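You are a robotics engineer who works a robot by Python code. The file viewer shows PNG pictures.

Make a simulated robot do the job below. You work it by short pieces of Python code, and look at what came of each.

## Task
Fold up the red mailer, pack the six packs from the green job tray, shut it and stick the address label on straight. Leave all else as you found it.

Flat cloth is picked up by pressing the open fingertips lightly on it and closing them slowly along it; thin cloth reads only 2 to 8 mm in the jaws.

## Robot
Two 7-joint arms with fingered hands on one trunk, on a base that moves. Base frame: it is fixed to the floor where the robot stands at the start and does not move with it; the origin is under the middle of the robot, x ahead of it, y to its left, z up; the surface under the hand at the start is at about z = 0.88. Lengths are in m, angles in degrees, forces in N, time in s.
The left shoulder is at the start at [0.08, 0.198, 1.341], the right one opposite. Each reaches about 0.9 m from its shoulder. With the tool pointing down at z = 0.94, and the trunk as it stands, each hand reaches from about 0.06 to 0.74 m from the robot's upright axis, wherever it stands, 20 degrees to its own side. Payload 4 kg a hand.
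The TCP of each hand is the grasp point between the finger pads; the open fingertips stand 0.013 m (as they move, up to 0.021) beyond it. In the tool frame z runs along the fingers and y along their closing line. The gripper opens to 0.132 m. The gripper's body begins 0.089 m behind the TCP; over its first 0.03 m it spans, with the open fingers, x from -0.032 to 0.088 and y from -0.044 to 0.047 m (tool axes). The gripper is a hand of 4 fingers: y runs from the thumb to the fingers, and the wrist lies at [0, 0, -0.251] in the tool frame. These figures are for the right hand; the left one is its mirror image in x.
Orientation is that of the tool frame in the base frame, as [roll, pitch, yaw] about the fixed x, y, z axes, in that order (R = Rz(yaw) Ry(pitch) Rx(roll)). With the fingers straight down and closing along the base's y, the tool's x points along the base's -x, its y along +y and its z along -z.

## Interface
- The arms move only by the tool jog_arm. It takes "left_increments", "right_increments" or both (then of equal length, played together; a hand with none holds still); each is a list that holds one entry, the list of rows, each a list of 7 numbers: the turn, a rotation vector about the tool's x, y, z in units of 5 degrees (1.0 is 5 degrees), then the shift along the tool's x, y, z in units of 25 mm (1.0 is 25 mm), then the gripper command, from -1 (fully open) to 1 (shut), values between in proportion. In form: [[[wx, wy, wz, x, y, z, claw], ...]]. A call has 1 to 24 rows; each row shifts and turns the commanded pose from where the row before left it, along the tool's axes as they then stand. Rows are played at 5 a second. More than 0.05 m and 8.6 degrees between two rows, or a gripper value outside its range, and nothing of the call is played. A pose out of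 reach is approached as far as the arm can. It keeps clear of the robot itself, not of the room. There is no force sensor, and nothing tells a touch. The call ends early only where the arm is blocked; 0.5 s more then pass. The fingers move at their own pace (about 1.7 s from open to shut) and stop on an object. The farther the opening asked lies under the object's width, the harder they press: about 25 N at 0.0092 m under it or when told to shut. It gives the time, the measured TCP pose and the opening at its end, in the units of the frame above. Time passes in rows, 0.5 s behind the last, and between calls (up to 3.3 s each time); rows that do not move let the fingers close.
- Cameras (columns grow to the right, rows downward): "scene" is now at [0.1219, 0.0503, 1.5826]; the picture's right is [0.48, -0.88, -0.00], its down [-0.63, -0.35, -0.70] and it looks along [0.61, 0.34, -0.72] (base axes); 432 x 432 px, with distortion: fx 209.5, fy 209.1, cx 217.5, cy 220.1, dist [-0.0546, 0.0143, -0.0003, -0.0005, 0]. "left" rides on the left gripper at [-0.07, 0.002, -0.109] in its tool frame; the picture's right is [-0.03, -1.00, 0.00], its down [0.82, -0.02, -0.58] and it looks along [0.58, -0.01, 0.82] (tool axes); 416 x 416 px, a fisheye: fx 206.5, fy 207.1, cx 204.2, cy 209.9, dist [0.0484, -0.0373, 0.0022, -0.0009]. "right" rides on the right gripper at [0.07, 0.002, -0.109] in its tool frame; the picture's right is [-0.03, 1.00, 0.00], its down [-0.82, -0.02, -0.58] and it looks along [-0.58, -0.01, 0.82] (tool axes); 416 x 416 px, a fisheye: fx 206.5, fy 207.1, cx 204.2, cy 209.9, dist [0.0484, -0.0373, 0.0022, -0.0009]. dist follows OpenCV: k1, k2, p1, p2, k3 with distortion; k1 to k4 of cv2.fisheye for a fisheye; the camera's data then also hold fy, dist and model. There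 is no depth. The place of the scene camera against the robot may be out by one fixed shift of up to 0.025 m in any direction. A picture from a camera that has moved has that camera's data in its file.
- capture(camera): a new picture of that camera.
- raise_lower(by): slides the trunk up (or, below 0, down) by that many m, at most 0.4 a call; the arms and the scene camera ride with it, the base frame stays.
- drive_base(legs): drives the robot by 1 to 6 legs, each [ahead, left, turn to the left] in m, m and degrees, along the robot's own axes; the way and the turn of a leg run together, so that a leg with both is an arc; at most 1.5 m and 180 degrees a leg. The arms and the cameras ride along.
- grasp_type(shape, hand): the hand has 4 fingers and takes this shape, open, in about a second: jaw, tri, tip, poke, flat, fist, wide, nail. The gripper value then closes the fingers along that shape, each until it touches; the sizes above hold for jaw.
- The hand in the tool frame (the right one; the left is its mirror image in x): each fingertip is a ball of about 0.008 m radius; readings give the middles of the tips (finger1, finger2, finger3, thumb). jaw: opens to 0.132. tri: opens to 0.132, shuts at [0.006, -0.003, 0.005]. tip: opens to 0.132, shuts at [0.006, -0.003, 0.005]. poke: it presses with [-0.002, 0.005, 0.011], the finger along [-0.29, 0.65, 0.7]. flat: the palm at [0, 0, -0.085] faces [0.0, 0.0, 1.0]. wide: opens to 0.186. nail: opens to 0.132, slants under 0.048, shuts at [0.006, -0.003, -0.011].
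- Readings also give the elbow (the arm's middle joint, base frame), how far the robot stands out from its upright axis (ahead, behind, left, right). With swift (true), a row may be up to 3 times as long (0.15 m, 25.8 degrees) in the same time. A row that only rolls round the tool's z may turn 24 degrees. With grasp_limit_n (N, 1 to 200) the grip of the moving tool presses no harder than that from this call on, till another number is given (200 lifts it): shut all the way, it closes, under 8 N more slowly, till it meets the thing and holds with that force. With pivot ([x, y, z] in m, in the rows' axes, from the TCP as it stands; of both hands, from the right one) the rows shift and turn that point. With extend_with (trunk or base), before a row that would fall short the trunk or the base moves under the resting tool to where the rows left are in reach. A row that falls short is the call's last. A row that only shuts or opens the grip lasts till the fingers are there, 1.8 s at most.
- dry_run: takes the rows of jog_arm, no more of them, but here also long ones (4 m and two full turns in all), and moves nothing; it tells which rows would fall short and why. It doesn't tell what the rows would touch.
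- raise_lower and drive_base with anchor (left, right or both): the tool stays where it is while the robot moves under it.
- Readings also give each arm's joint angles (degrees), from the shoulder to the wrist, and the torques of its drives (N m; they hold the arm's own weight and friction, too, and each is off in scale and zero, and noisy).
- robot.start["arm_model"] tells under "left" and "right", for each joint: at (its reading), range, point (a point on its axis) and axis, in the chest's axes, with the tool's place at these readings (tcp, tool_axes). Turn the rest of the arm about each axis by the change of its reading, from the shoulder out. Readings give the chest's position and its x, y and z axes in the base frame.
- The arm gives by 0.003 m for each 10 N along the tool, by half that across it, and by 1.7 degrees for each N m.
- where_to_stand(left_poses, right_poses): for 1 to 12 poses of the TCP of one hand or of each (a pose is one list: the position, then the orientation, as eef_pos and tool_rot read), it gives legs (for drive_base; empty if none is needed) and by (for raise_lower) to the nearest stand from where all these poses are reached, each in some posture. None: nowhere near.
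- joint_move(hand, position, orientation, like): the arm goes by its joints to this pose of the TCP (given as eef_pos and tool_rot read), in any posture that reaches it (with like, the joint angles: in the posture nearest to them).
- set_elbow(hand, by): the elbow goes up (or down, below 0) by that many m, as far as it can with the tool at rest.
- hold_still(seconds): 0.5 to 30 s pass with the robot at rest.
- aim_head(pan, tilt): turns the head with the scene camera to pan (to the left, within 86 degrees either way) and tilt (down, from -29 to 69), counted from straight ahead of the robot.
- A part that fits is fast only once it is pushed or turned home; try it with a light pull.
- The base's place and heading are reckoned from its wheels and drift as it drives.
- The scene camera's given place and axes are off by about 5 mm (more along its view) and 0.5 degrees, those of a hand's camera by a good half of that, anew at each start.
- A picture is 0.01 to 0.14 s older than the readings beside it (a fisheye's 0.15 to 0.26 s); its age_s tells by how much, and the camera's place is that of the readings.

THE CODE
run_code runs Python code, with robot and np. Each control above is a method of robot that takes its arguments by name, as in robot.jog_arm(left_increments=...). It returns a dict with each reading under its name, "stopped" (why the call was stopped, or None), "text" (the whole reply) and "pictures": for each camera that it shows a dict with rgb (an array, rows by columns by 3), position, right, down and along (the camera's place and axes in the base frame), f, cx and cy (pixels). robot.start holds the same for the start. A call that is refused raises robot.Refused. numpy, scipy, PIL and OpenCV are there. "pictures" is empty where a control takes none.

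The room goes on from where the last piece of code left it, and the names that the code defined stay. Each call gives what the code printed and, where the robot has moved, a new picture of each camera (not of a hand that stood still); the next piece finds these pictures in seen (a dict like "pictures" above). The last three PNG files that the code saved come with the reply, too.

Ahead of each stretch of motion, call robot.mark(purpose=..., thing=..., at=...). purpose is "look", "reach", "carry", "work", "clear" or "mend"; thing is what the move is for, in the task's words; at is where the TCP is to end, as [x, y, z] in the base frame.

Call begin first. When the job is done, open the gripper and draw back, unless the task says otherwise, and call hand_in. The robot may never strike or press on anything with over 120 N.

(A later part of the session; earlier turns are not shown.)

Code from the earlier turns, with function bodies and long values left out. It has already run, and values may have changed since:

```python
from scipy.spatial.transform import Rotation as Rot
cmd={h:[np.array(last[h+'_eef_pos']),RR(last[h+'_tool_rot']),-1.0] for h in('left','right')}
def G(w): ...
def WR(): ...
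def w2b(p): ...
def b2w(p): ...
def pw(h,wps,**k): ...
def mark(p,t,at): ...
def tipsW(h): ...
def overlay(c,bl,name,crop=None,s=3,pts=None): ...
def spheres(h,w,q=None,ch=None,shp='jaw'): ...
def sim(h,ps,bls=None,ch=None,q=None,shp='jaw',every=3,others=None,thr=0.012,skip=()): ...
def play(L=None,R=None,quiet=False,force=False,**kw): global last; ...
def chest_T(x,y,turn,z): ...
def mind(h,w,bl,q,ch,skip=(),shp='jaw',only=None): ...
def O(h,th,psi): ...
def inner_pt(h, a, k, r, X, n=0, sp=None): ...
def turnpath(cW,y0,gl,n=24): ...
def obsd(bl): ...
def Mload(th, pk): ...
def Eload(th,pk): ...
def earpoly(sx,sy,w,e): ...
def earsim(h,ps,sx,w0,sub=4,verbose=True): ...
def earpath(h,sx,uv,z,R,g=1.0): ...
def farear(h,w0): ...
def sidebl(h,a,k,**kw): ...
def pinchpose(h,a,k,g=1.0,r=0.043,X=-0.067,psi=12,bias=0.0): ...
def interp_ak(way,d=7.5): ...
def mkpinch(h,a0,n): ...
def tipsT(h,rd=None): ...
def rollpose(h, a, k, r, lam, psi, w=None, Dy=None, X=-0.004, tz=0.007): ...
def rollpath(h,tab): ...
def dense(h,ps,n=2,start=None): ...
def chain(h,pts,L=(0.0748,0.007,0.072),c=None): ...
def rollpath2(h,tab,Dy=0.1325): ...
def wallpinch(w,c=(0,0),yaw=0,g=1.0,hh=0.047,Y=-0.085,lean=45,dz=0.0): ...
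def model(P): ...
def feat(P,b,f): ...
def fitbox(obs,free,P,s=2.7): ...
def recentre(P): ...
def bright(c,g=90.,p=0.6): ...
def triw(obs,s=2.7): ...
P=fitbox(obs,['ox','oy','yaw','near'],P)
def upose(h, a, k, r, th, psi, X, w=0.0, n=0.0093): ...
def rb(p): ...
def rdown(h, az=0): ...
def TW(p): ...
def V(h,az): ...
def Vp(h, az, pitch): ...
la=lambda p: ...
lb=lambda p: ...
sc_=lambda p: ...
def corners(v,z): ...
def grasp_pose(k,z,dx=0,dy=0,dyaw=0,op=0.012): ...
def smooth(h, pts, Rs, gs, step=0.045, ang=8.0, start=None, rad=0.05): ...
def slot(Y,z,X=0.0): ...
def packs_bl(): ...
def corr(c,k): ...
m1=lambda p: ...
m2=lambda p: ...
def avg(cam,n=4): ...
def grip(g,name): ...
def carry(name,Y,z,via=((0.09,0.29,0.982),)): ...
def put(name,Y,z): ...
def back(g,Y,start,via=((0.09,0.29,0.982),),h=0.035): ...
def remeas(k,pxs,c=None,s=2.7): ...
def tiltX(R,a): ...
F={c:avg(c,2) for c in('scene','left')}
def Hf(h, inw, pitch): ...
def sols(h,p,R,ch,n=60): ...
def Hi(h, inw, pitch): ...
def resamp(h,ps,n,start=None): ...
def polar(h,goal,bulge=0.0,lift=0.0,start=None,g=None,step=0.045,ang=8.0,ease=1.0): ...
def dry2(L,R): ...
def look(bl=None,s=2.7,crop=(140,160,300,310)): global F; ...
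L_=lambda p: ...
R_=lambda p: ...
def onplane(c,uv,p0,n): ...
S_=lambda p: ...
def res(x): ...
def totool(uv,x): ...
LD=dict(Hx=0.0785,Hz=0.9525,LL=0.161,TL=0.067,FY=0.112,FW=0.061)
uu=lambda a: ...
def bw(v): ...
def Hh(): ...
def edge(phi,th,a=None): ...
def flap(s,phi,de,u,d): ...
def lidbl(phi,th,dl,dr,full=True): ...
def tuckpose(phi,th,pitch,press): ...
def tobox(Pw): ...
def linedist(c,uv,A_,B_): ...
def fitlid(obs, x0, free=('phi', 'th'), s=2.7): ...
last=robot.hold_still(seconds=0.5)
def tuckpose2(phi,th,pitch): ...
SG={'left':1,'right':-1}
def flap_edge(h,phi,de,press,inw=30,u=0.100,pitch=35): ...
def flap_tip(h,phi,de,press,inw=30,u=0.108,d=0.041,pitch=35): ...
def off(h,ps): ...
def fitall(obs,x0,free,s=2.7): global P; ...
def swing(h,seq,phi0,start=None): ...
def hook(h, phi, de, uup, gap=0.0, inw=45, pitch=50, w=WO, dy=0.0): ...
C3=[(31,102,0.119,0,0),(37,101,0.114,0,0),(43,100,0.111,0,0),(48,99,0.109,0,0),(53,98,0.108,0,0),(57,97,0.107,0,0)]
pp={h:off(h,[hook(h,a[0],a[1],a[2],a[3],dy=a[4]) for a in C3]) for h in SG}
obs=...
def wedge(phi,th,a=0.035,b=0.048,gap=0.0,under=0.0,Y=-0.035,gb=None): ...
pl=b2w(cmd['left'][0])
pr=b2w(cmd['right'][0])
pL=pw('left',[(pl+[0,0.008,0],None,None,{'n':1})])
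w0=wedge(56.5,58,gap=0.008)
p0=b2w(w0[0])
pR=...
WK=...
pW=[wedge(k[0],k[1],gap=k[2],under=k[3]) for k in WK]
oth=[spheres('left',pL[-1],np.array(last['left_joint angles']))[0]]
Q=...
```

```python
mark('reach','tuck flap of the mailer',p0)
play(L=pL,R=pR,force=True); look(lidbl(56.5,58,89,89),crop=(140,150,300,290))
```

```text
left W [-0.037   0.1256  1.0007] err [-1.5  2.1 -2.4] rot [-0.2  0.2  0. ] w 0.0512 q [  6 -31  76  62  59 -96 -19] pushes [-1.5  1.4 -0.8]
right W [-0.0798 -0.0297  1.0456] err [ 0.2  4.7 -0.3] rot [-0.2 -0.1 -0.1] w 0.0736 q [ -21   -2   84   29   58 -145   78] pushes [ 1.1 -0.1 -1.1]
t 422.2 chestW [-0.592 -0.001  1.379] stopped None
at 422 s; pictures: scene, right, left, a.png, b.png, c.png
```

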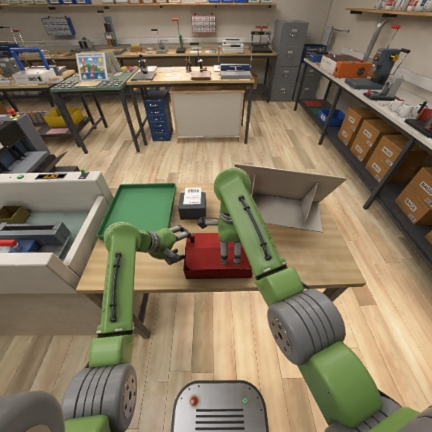

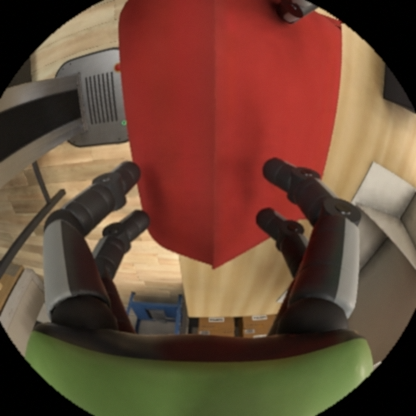

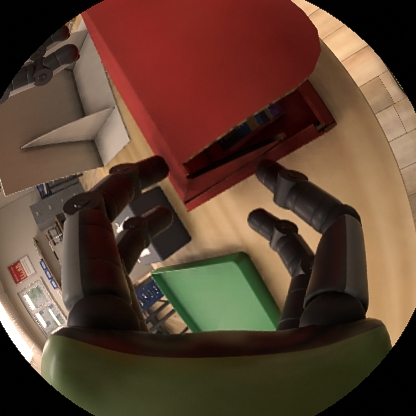

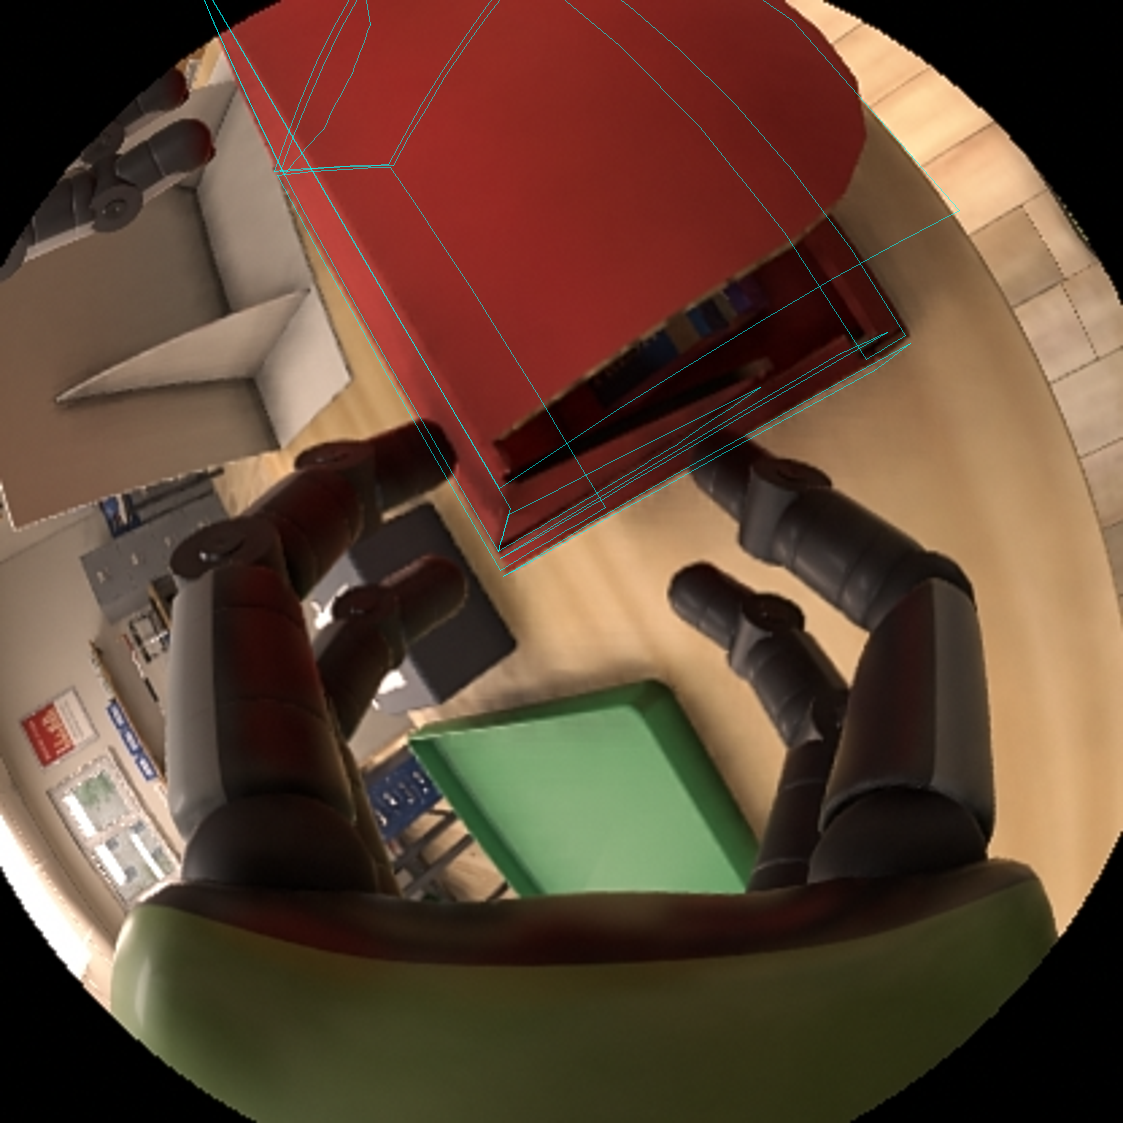

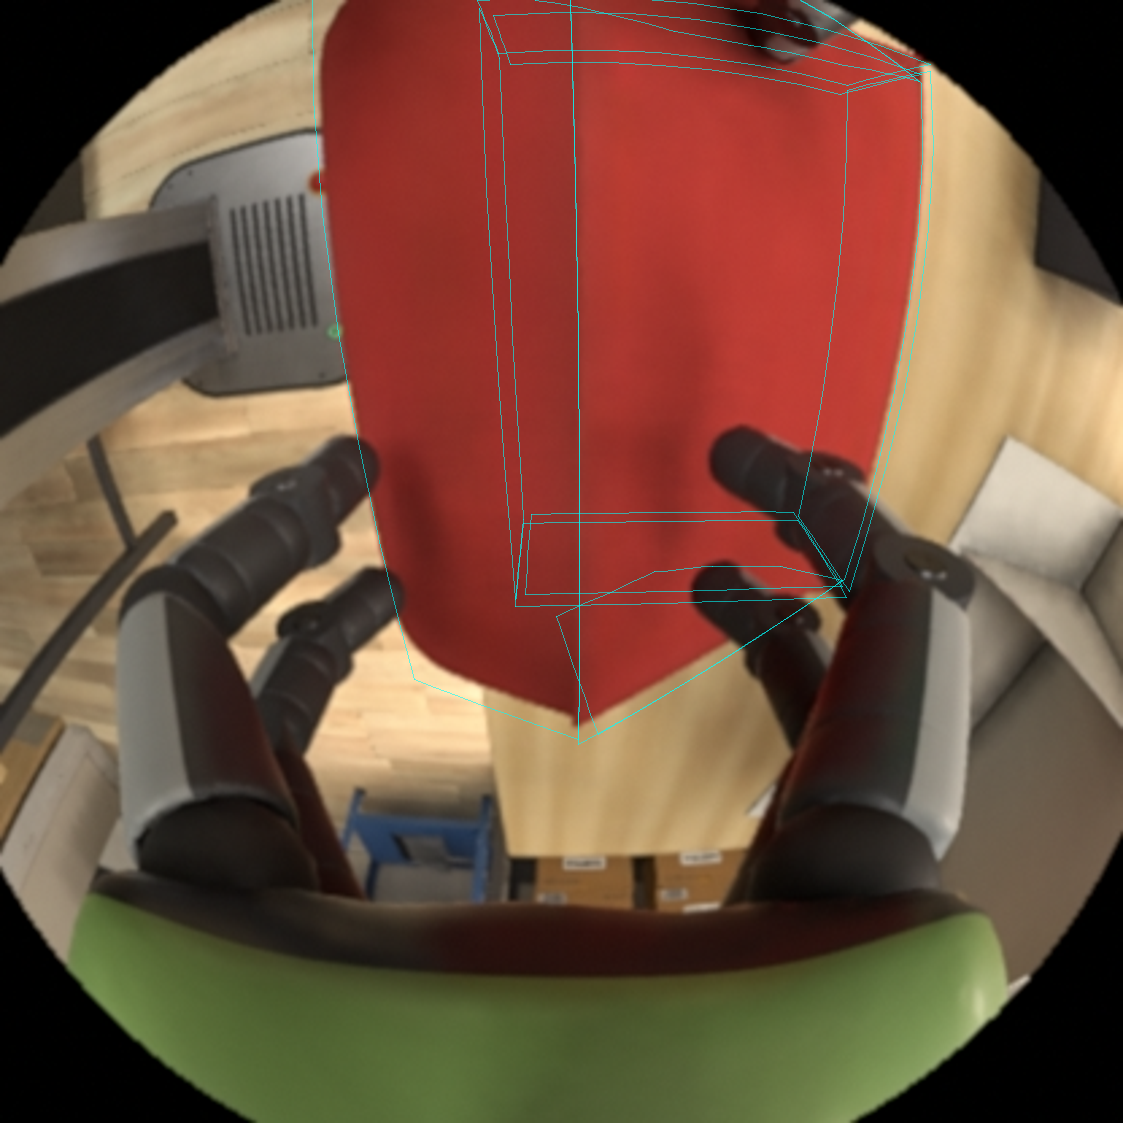

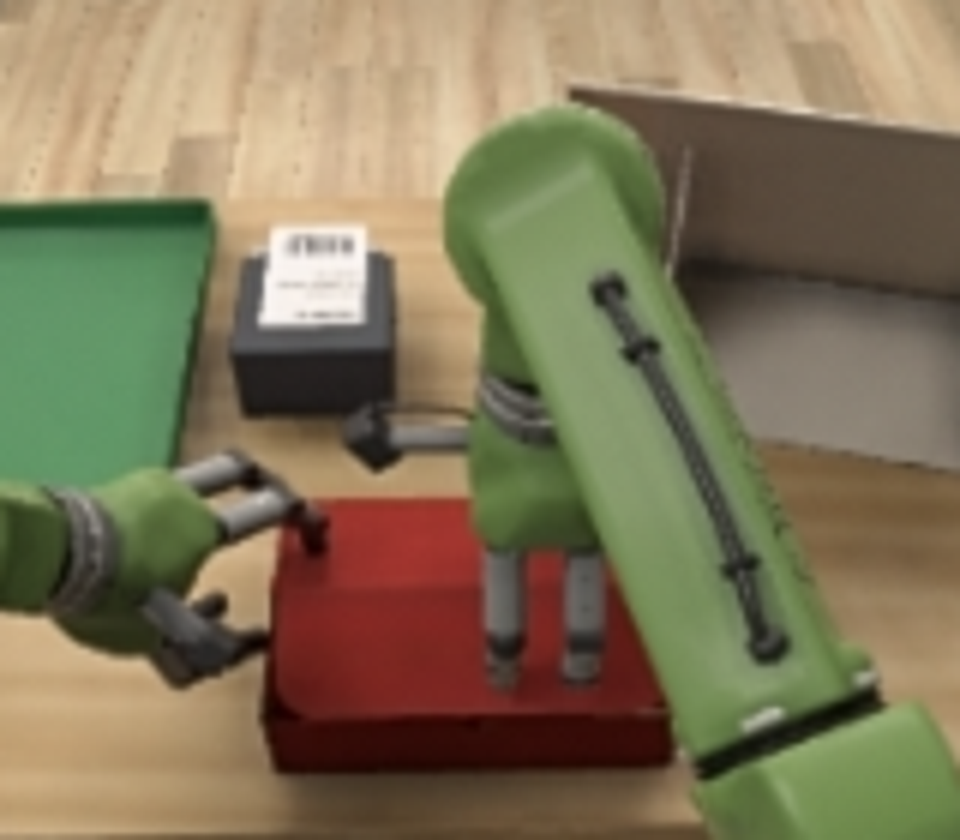

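```python
print([round((1-p[2])/2*0.132,4) for p in pW])
mark('work','tuck flap of the mailer',b2w(pW[-1][0]))
play(R=pW[:5]); look(lidbl(56.5,112,89,89),crop=(140,150,300,290)); print(tobox(tipsW('right')).round(4))
```

```text
[0.0685, 0.0644, 0.0584, 0.0528, 0.0459, 0.0454, 0.0454, 0.0464]
right W [-0.0718 -0.031   1.0182] err [-2.7  3.2  1.2] rot [-0.   0.2 -0.1] w 0.0455 q [ -28  -28   70   74   19 -106   57] pushes [ 5.2 -0.6 -3. ]
t 423.7 chestW [-0.593 -0.001  1.378] stopped None
[[-0.0276 -0.0136  1.0291]
 [-0.0274 -0.0501  1.0292]
 [-0.076  -0.0496  0.9991]
 [-0.0759 -0.0136  0.9989]]
at 424 s; pictures: scene, right, a.png, b.png, c.png
```

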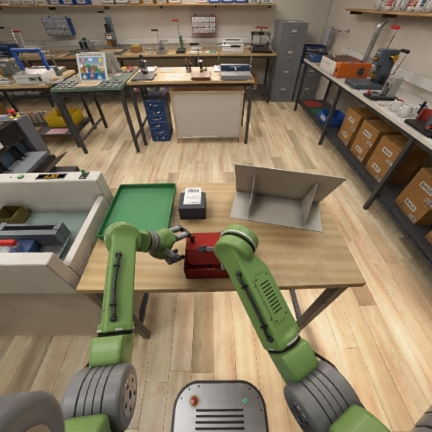

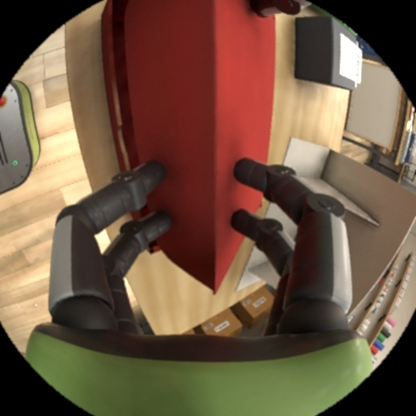

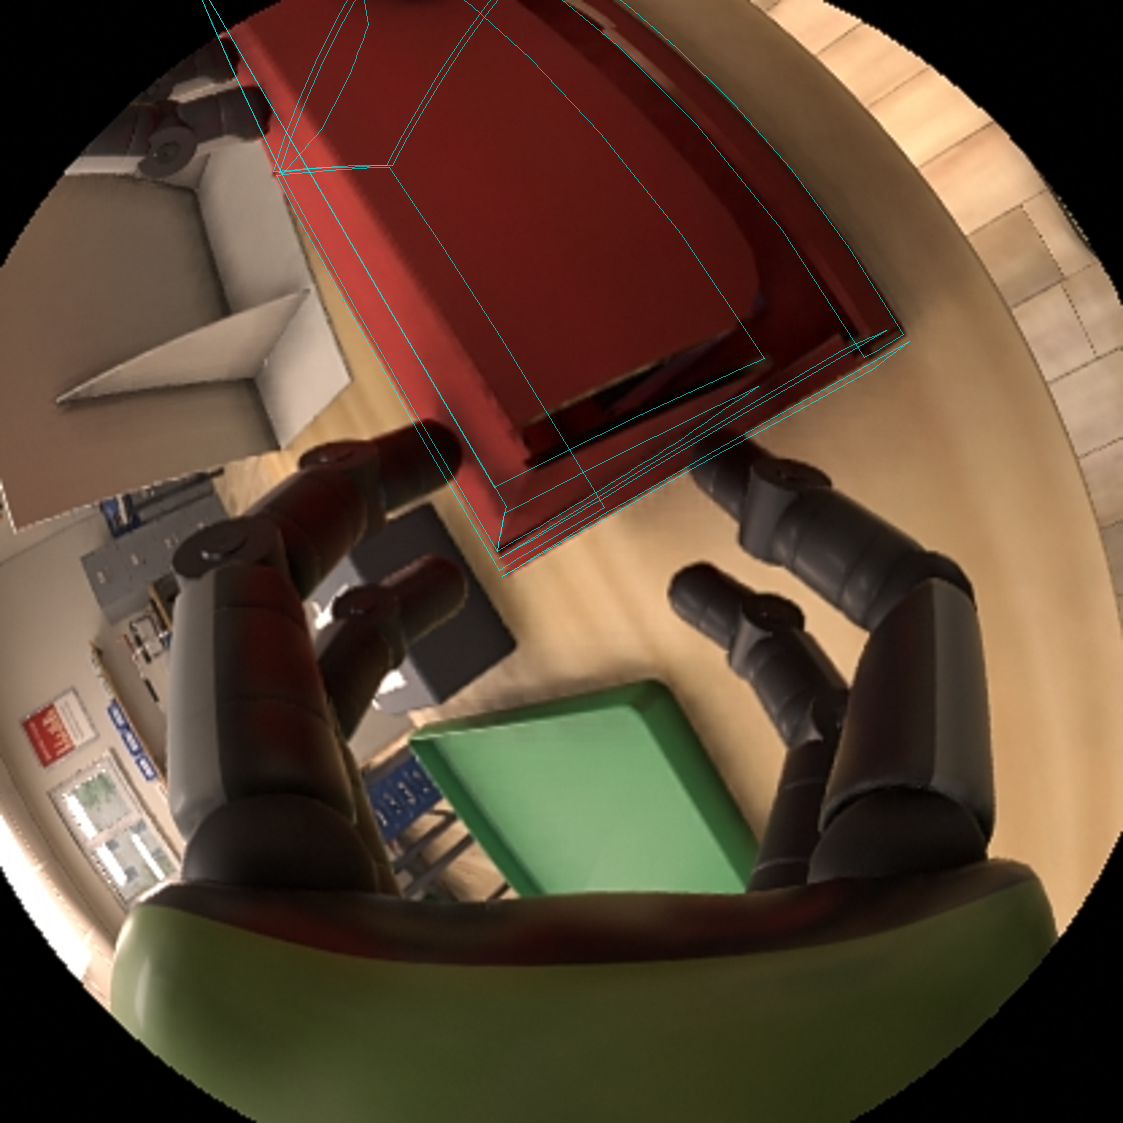

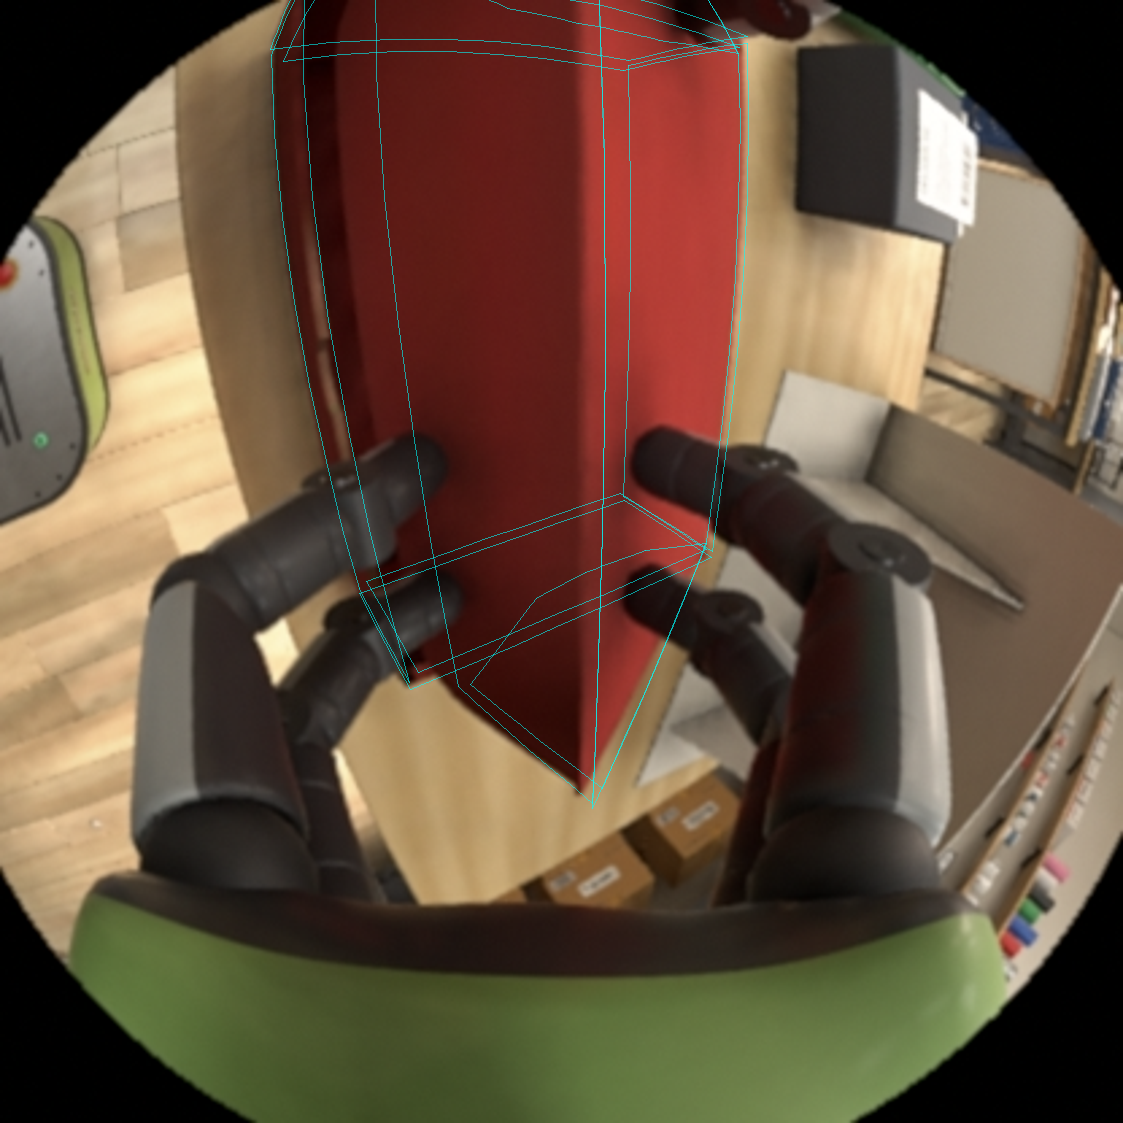

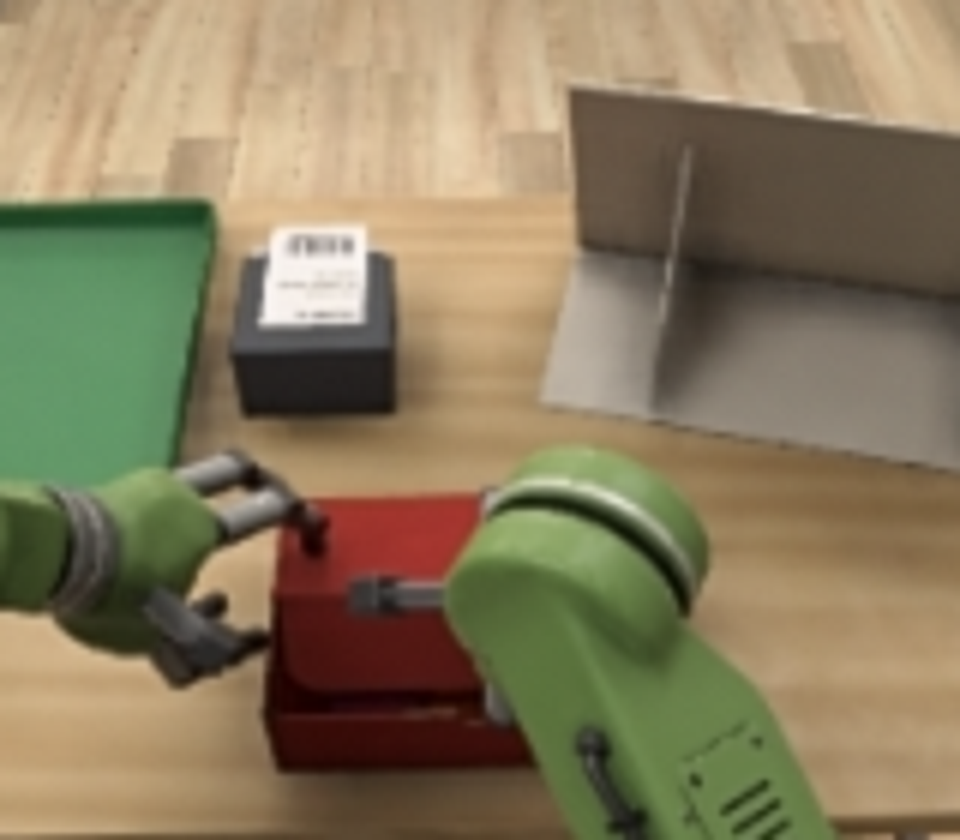

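```python
overlay(bright(F['right'],130,0.6),None,'b.png',(80,0,240,200),5.4)
obs=[('right',(580,200),'tuck',0,1),('right',(583,500),'tuck',0,1),('right',(338,80),'tuck',2,3),('right',(352,300),'tuck',2,3),('right',(372,420),'tuck',2,3),('left',(520,430),'tuck',0,1),('left',(400,250),'tuck',0,1),('left',(560,20),'tuck',2,3),('left',(660,135),'tuck',2,3),('left',(735,220),'tuck',2,3),('right',(297,120),'front',2,3),('right',(312,260),'front',2,3),('right',(335,420),'front',2,3),('left',(800,255),'front',2,3),('left',(650,75),'front',2,3)]
Pold=dict(P); X0=fitall(obs,dict(phi=58,th=104,dl=89,dr=89),('ox','phi','th')); print(edge(X0['phi'],X0['th']))
```

```text
{'ox': -21.2, 'phi': 58.2, 'th': 104.7} [-4.1 -3.4  2.3  0.   0.4  3.7  0.5 -3.5  0.4 -1.3 -1.5 -1.1 -2.5  1.8
  1.4]
[-0.07713222  0.          0.9728715 ]
at 424 s; pictures: b.png
```

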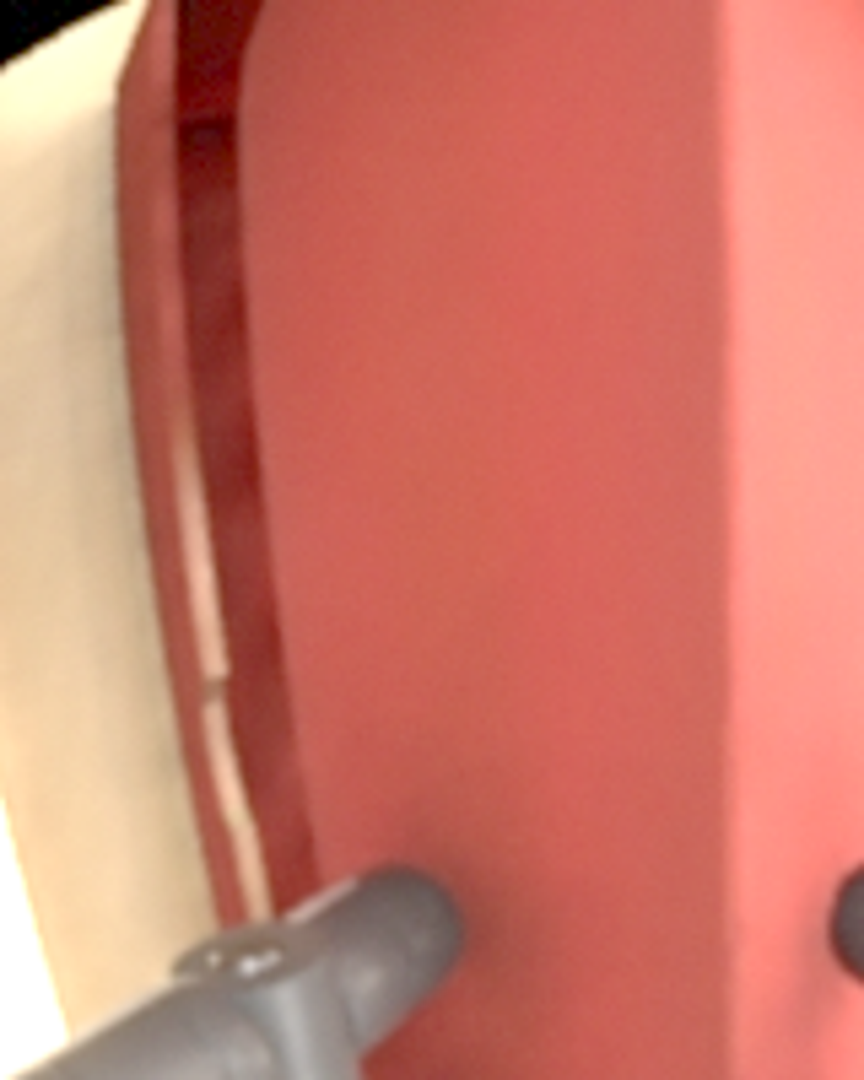

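```python
def abouthinge(p,dphi):
    ax=WR().apply(Rot.from_euler('z',P['yaw'],degrees=True).apply([0,-1,0])); Rr=Rot.from_rotvec(ax*np.radians(dphi)); H=w2b(bw(Hh()))
    return [H+Rr.apply(p[0]-H),Rr*p[1],p[2]]
a=cmd['right']; sy=np.sign(a[1].apply([0,1,0])[2])
p1=[a[0]+a[1].apply([0,sy*0.002,0]),a[1],G(0.039)]
ps=[abouthinge(p1,1),abouthinge(p1,4)]
play(R=ps); look(lidbl(62.5,112,89,89),crop=(140,150,300,290)); print(tobox(tipsW('right')).round(4))
overlay(bright(F['right'],150,0.7),lidbl(62.5,112,89,89),'b.png',None,2.7); overlay(bright(F['left'],150,0.7),lidbl(62.5,112,89,89),'a.png',None,2.7);
```

```text
right W [-0.0735 -0.0286  1.0116] err [-1.9  5.6  2.4] rot [-0.2  0.2 -0.3] w 0.0397 q [-30 -31  68  78  14 -99  56] pushes [ 2.7  1.2 -4.4]
t 424.9 chestW [-0.593 -0.001  1.378] stopped None
[[-0.0301 -0.0115  1.0228]
 [-0.0302 -0.0481  1.0231]
 [-0.0726 -0.0472  0.9917]
 [-0.072  -0.0114  0.9911]]
at 425 s; pictures: scene, right, c.png, b.png, a.png
```

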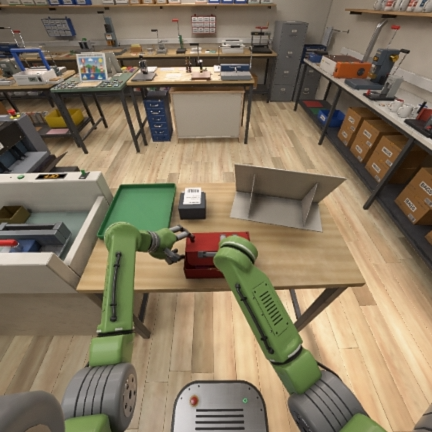

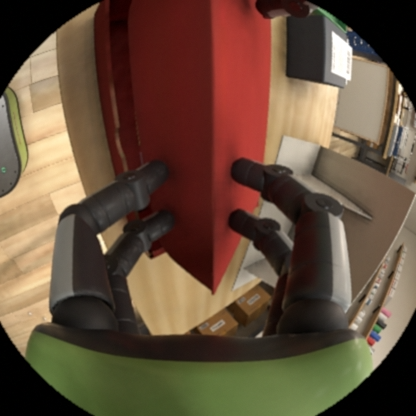

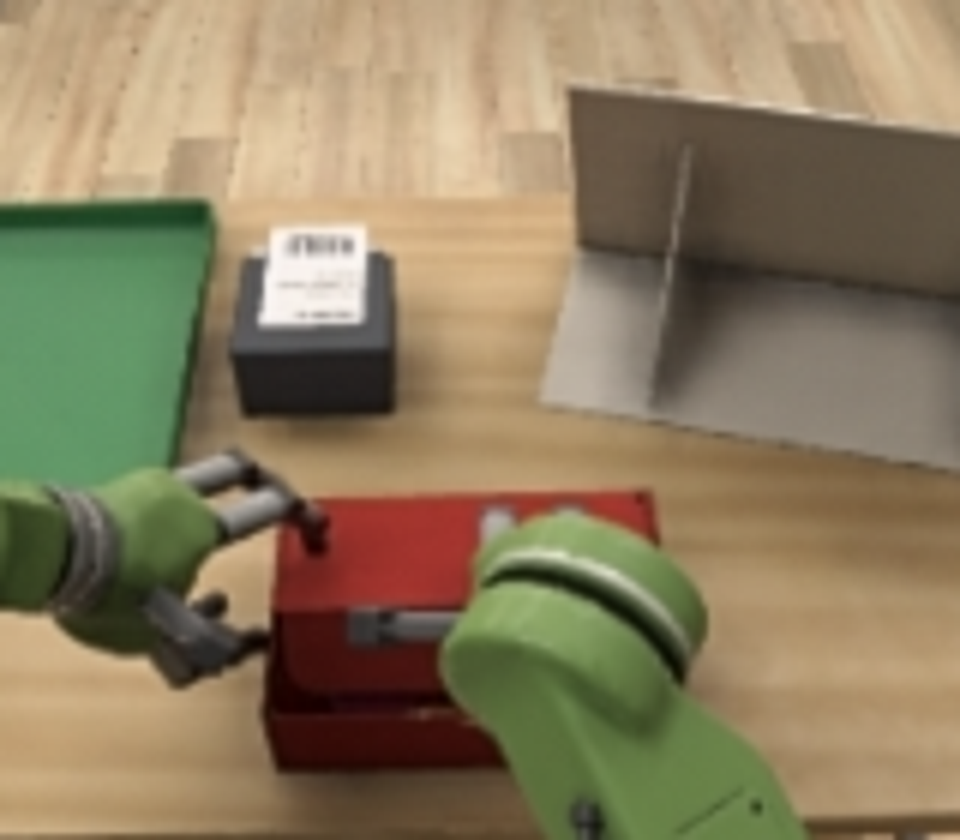

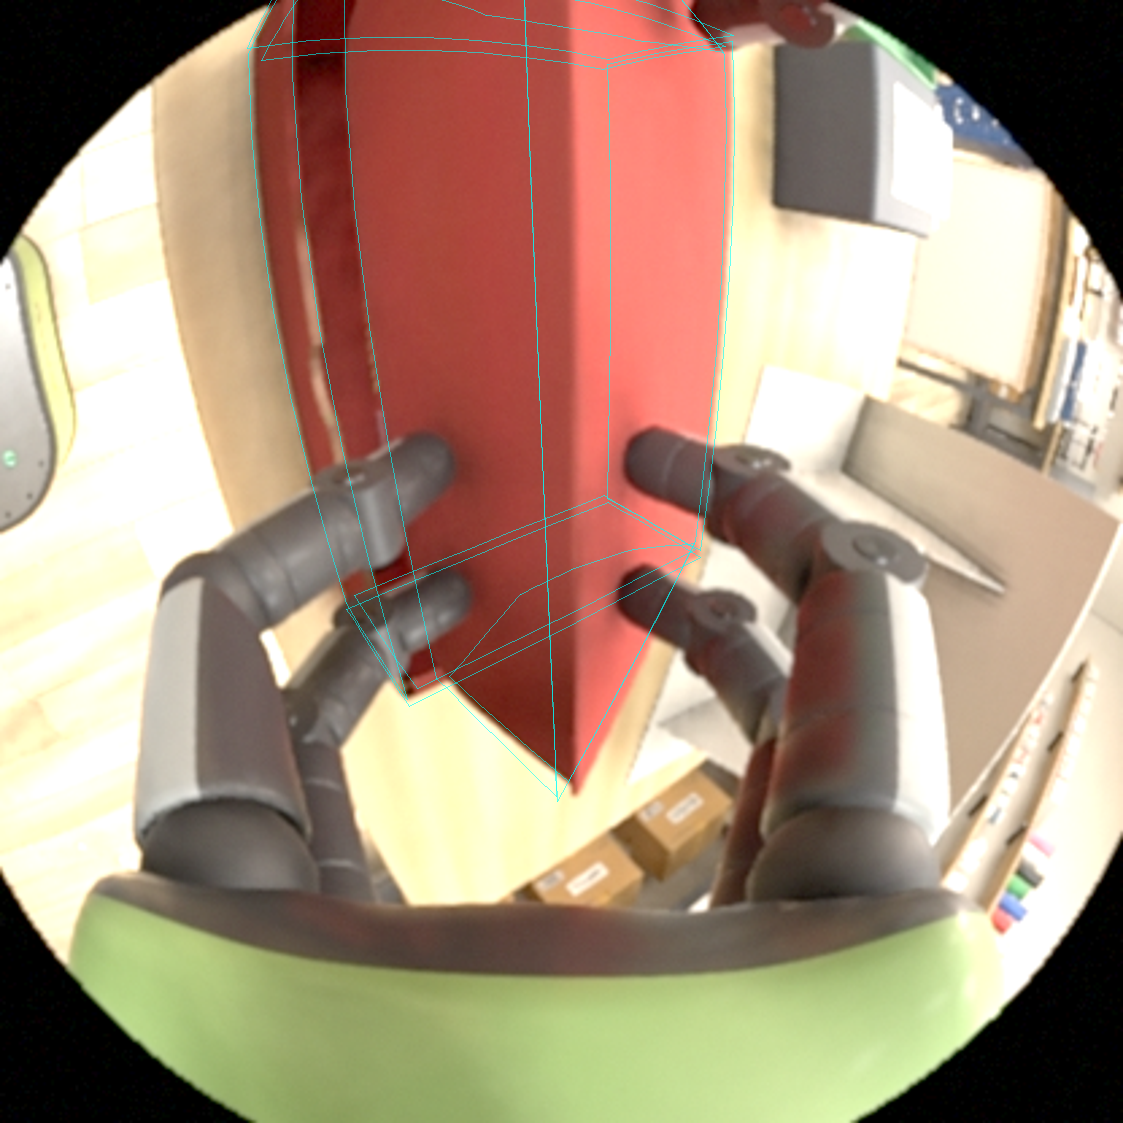

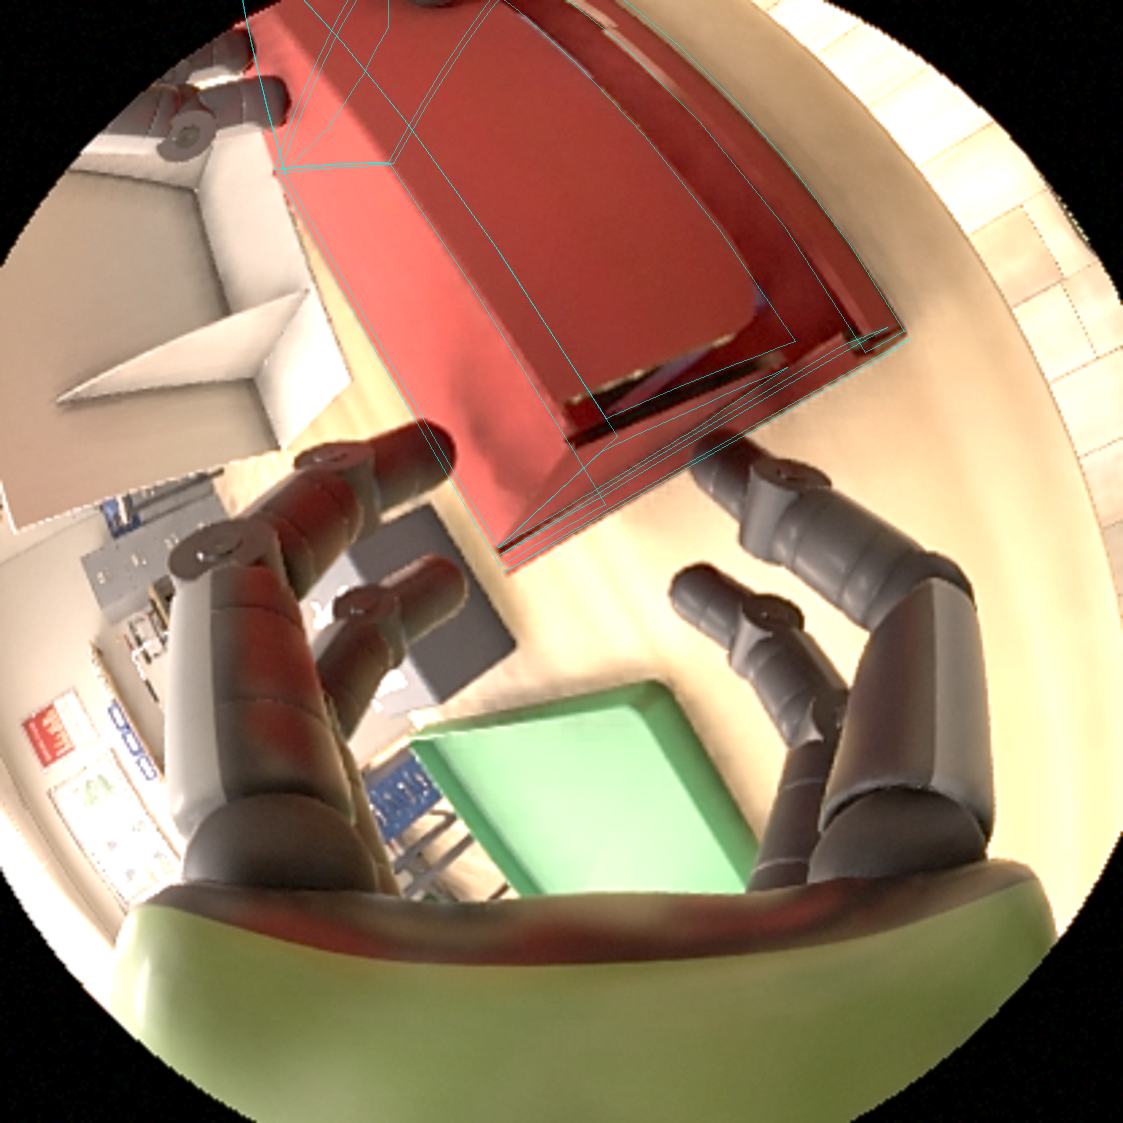

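```python
a=cmd['right']; ps=[abouthinge(a,3),abouthinge(a,6),abouthinge(a,9)]
sim('right',ps,None,every=1)
play(R=ps); look(None,crop=(140,150,300,290)); print(tobox(tipsW('right')).round(4))
overlay(bright(F['right'],150,0.7),None,'b.png',None,2.4); overlay(bright(F['left'],150,0.7),None,'a.png',None,2.4);
```

```text
r 0 [-0.074 -0.034  1.002] [-30 -32  64  80  10 -93  54]   
r 1 [-0.077 -0.034  0.995] [-31 -34  62  83   5 -87  54]   
r 2 [-0.079 -0.034  0.988] [-32 -36  60  84   1 -82  55]   
right W [-0.0791 -0.0297  0.9894] err [-0.2  4.7  1.2] rot [-0.1  0.1 -0.1] w 0.0411 q [-33 -36  60  84   0 -83  56] pushes [ 3.7  1.1 -3.5]
t 425.9 chestW [-0.593 -0.002  1.377] stopped None
[[-0.0379 -0.0124  1.004 ]
 [-0.0379 -0.049   1.0043]
 [-0.0753 -0.0485  0.9675]
 [-0.0742 -0.0129  0.9669]]
at 426 s; pictures: scene, right, c.png, b.png, a.png
```

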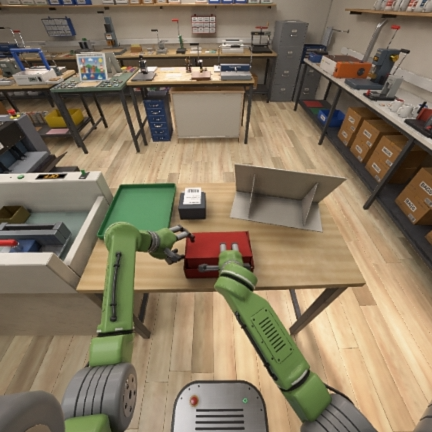

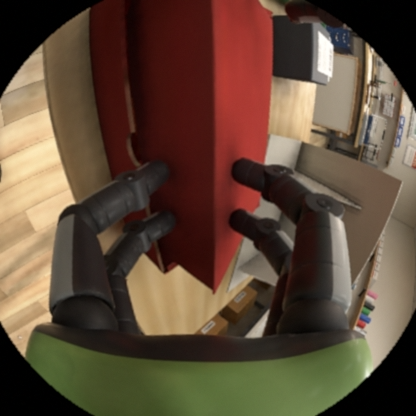

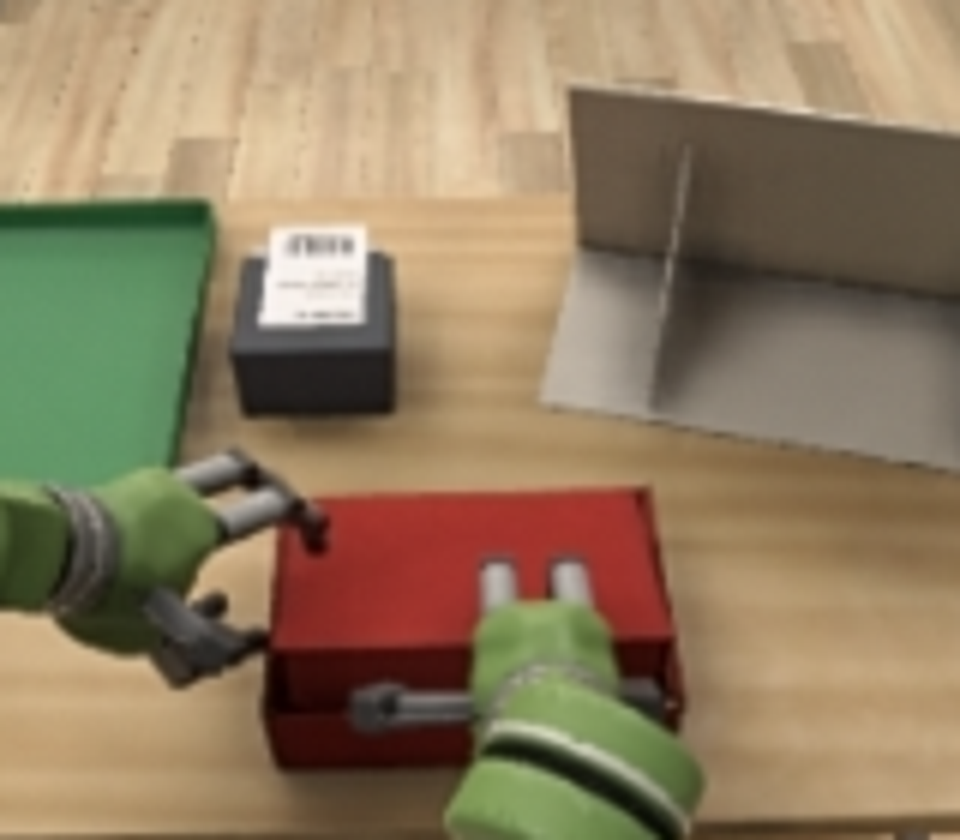

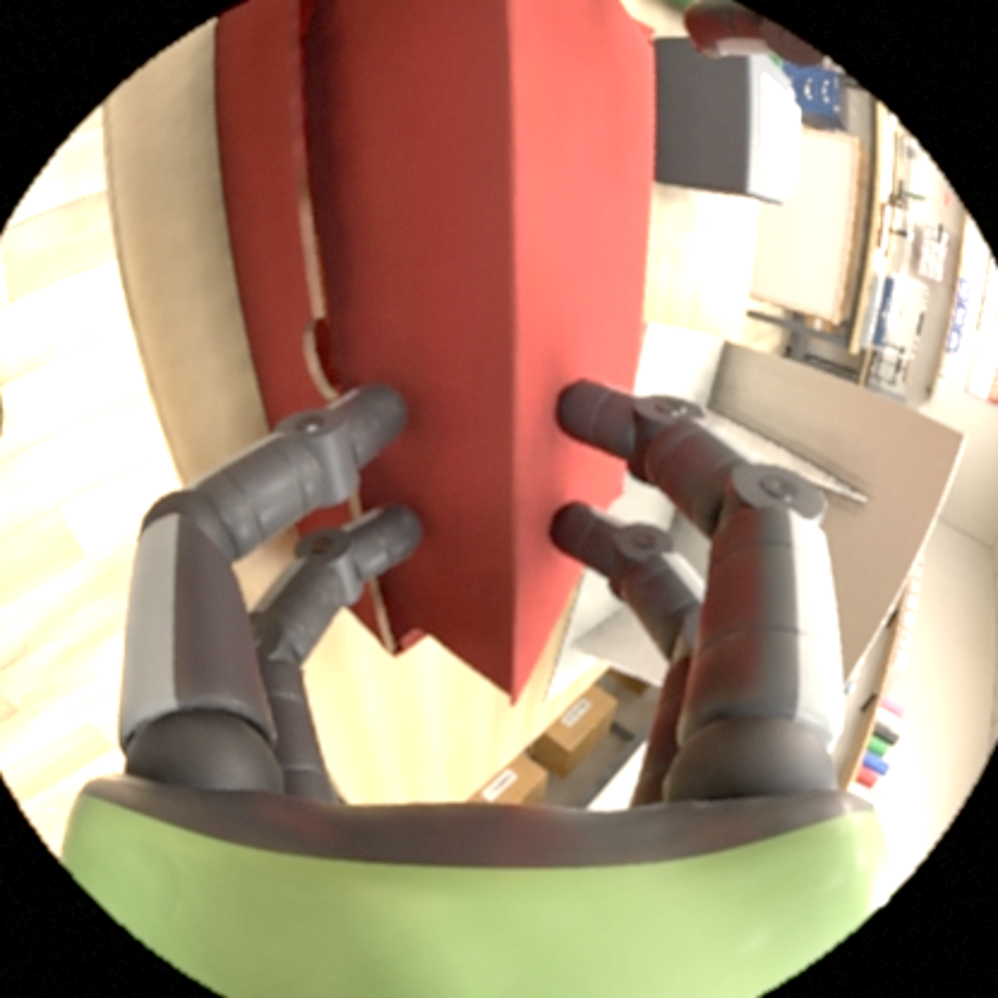

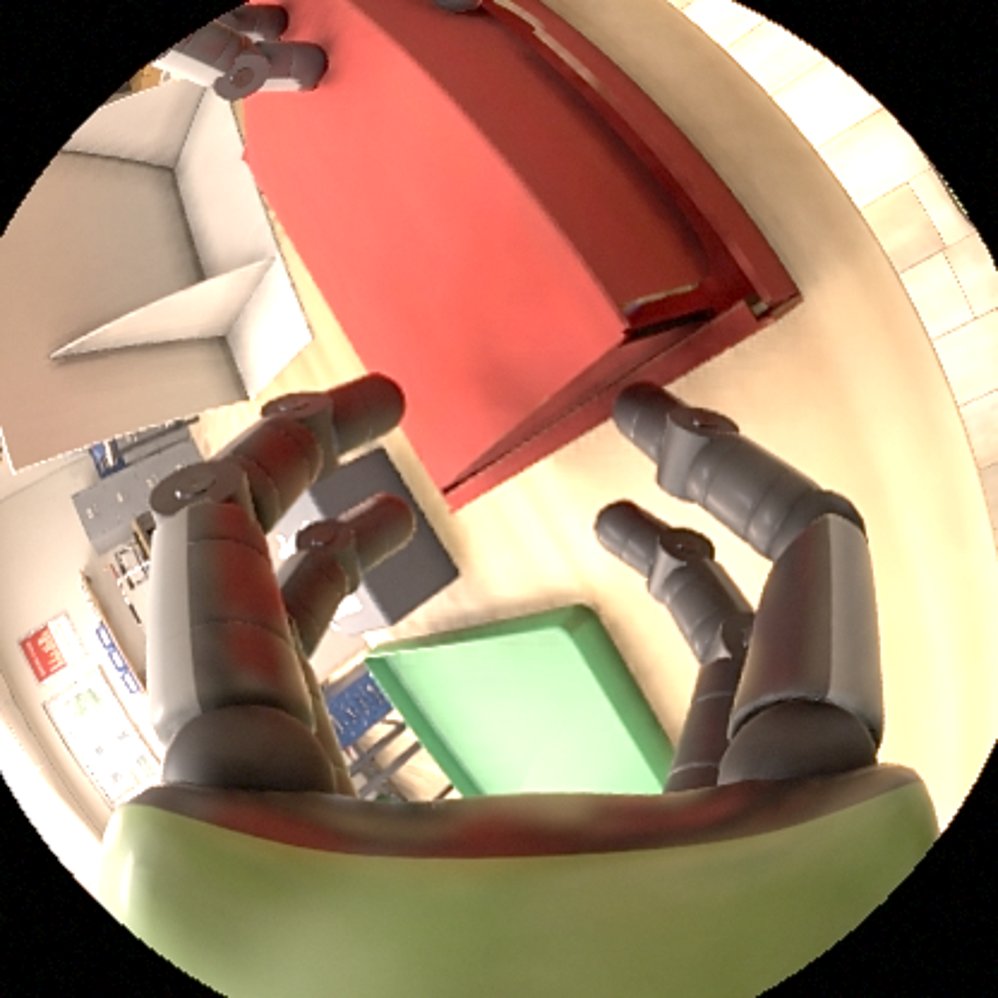

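```python
def pressA(phi,pitch,w,u=0.127,Y=-0.036):
    R=Hi('right',0,pitch); sy=np.sign((WR().inv()*R).apply([0,1,0])@[1,0,0.5]); A_=Hh()+u*uu(phi)-0.010*uu(phi+90)+[0,Y,0]
    return [w2b(bw(A_))-R.apply([0,sy*(w/2+0.008),0.005]),R,G(w)]
a=cmd['right']; print('pitch now',np.degrees(np.arcsin(-a[1].apply([0,0,1])[2])).round(1))
K=[(71.5,52,0.039),(72.5,60,0.044),(75,68,0.05),(79.5,75,0.05),(84,79,0.05),(88,80,0.05),(90.5,80,0.05),(92.5,80,0.05)]
ps=[pressA(*k) for k in K]
sim('right',ps,[lidbl(k[0],180-k[0]-(90-k[0])*0.25,89,89) for k in K],every=1,thr=0.01,skip=('flapr','flapl'))
mark('work','lid of the mailer',b2w(ps[-1][0]))
play(R=ps); look(lidbl(90,90,89,89),crop=(140,150,300,290)); print(tobox(tipsW('right')).round(4))
```

```text
pitch now 44.8
r 0 [-0.084 -0.036  0.989] [-30 -34  64  81  10 -92  55]   tip-front 7 | tip-lid 1 | tip-tuck -2
r 1 [-0.088 -0.036  0.99 ] [ -28  -30   68   75   19 -103   57]   tip-lid 1 | tip-tuck 7
r 2 [-0.094 -0.036  0.987] [ -26  -26   72   67   28 -113   60]   tip-lid 1
r 3 [-0.098 -0.036  0.982] [ -25  -22   74   60   35 -121   63]   tip-lid 1
r 4 [-0.1   -0.036  0.974] [ -24  -19   74   55   39 -124   65]   tip-lid 1
r 5 [-0.102 -0.036  0.966] [ -24  -18   73   54   39 -123   64]   tip-lid 1
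r 6 [-0.102 -0.036  0.961] [ -24  -18   72   54   38 -122   64]   tip-lid 1
r 7 [-0.103 -0.036  0.956] [ -24  -18   72   54   38 -122   63]   tip-lid 1
right W [-0.1033 -0.0315  0.9601] err [-0.8  4.5  4. ] rot [ 0.1 -0.5 -0. ] w 0.048 q [ -24  -20   73   55   38 -121   64] pushes [-0.4 -0.6 -5.7]
t 427.7 chestW [-0.591 -0.001  1.379] stopped None
[[-0.0528 -0.0132  0.9613]
 [-0.0532 -0.0496  0.961 ]
 [-0.112  -0.0497  0.9507]
 [-0.1113 -0.014   0.9512]]
at 428 s; pictures: scene, right, a.png, b.png, c.png
```

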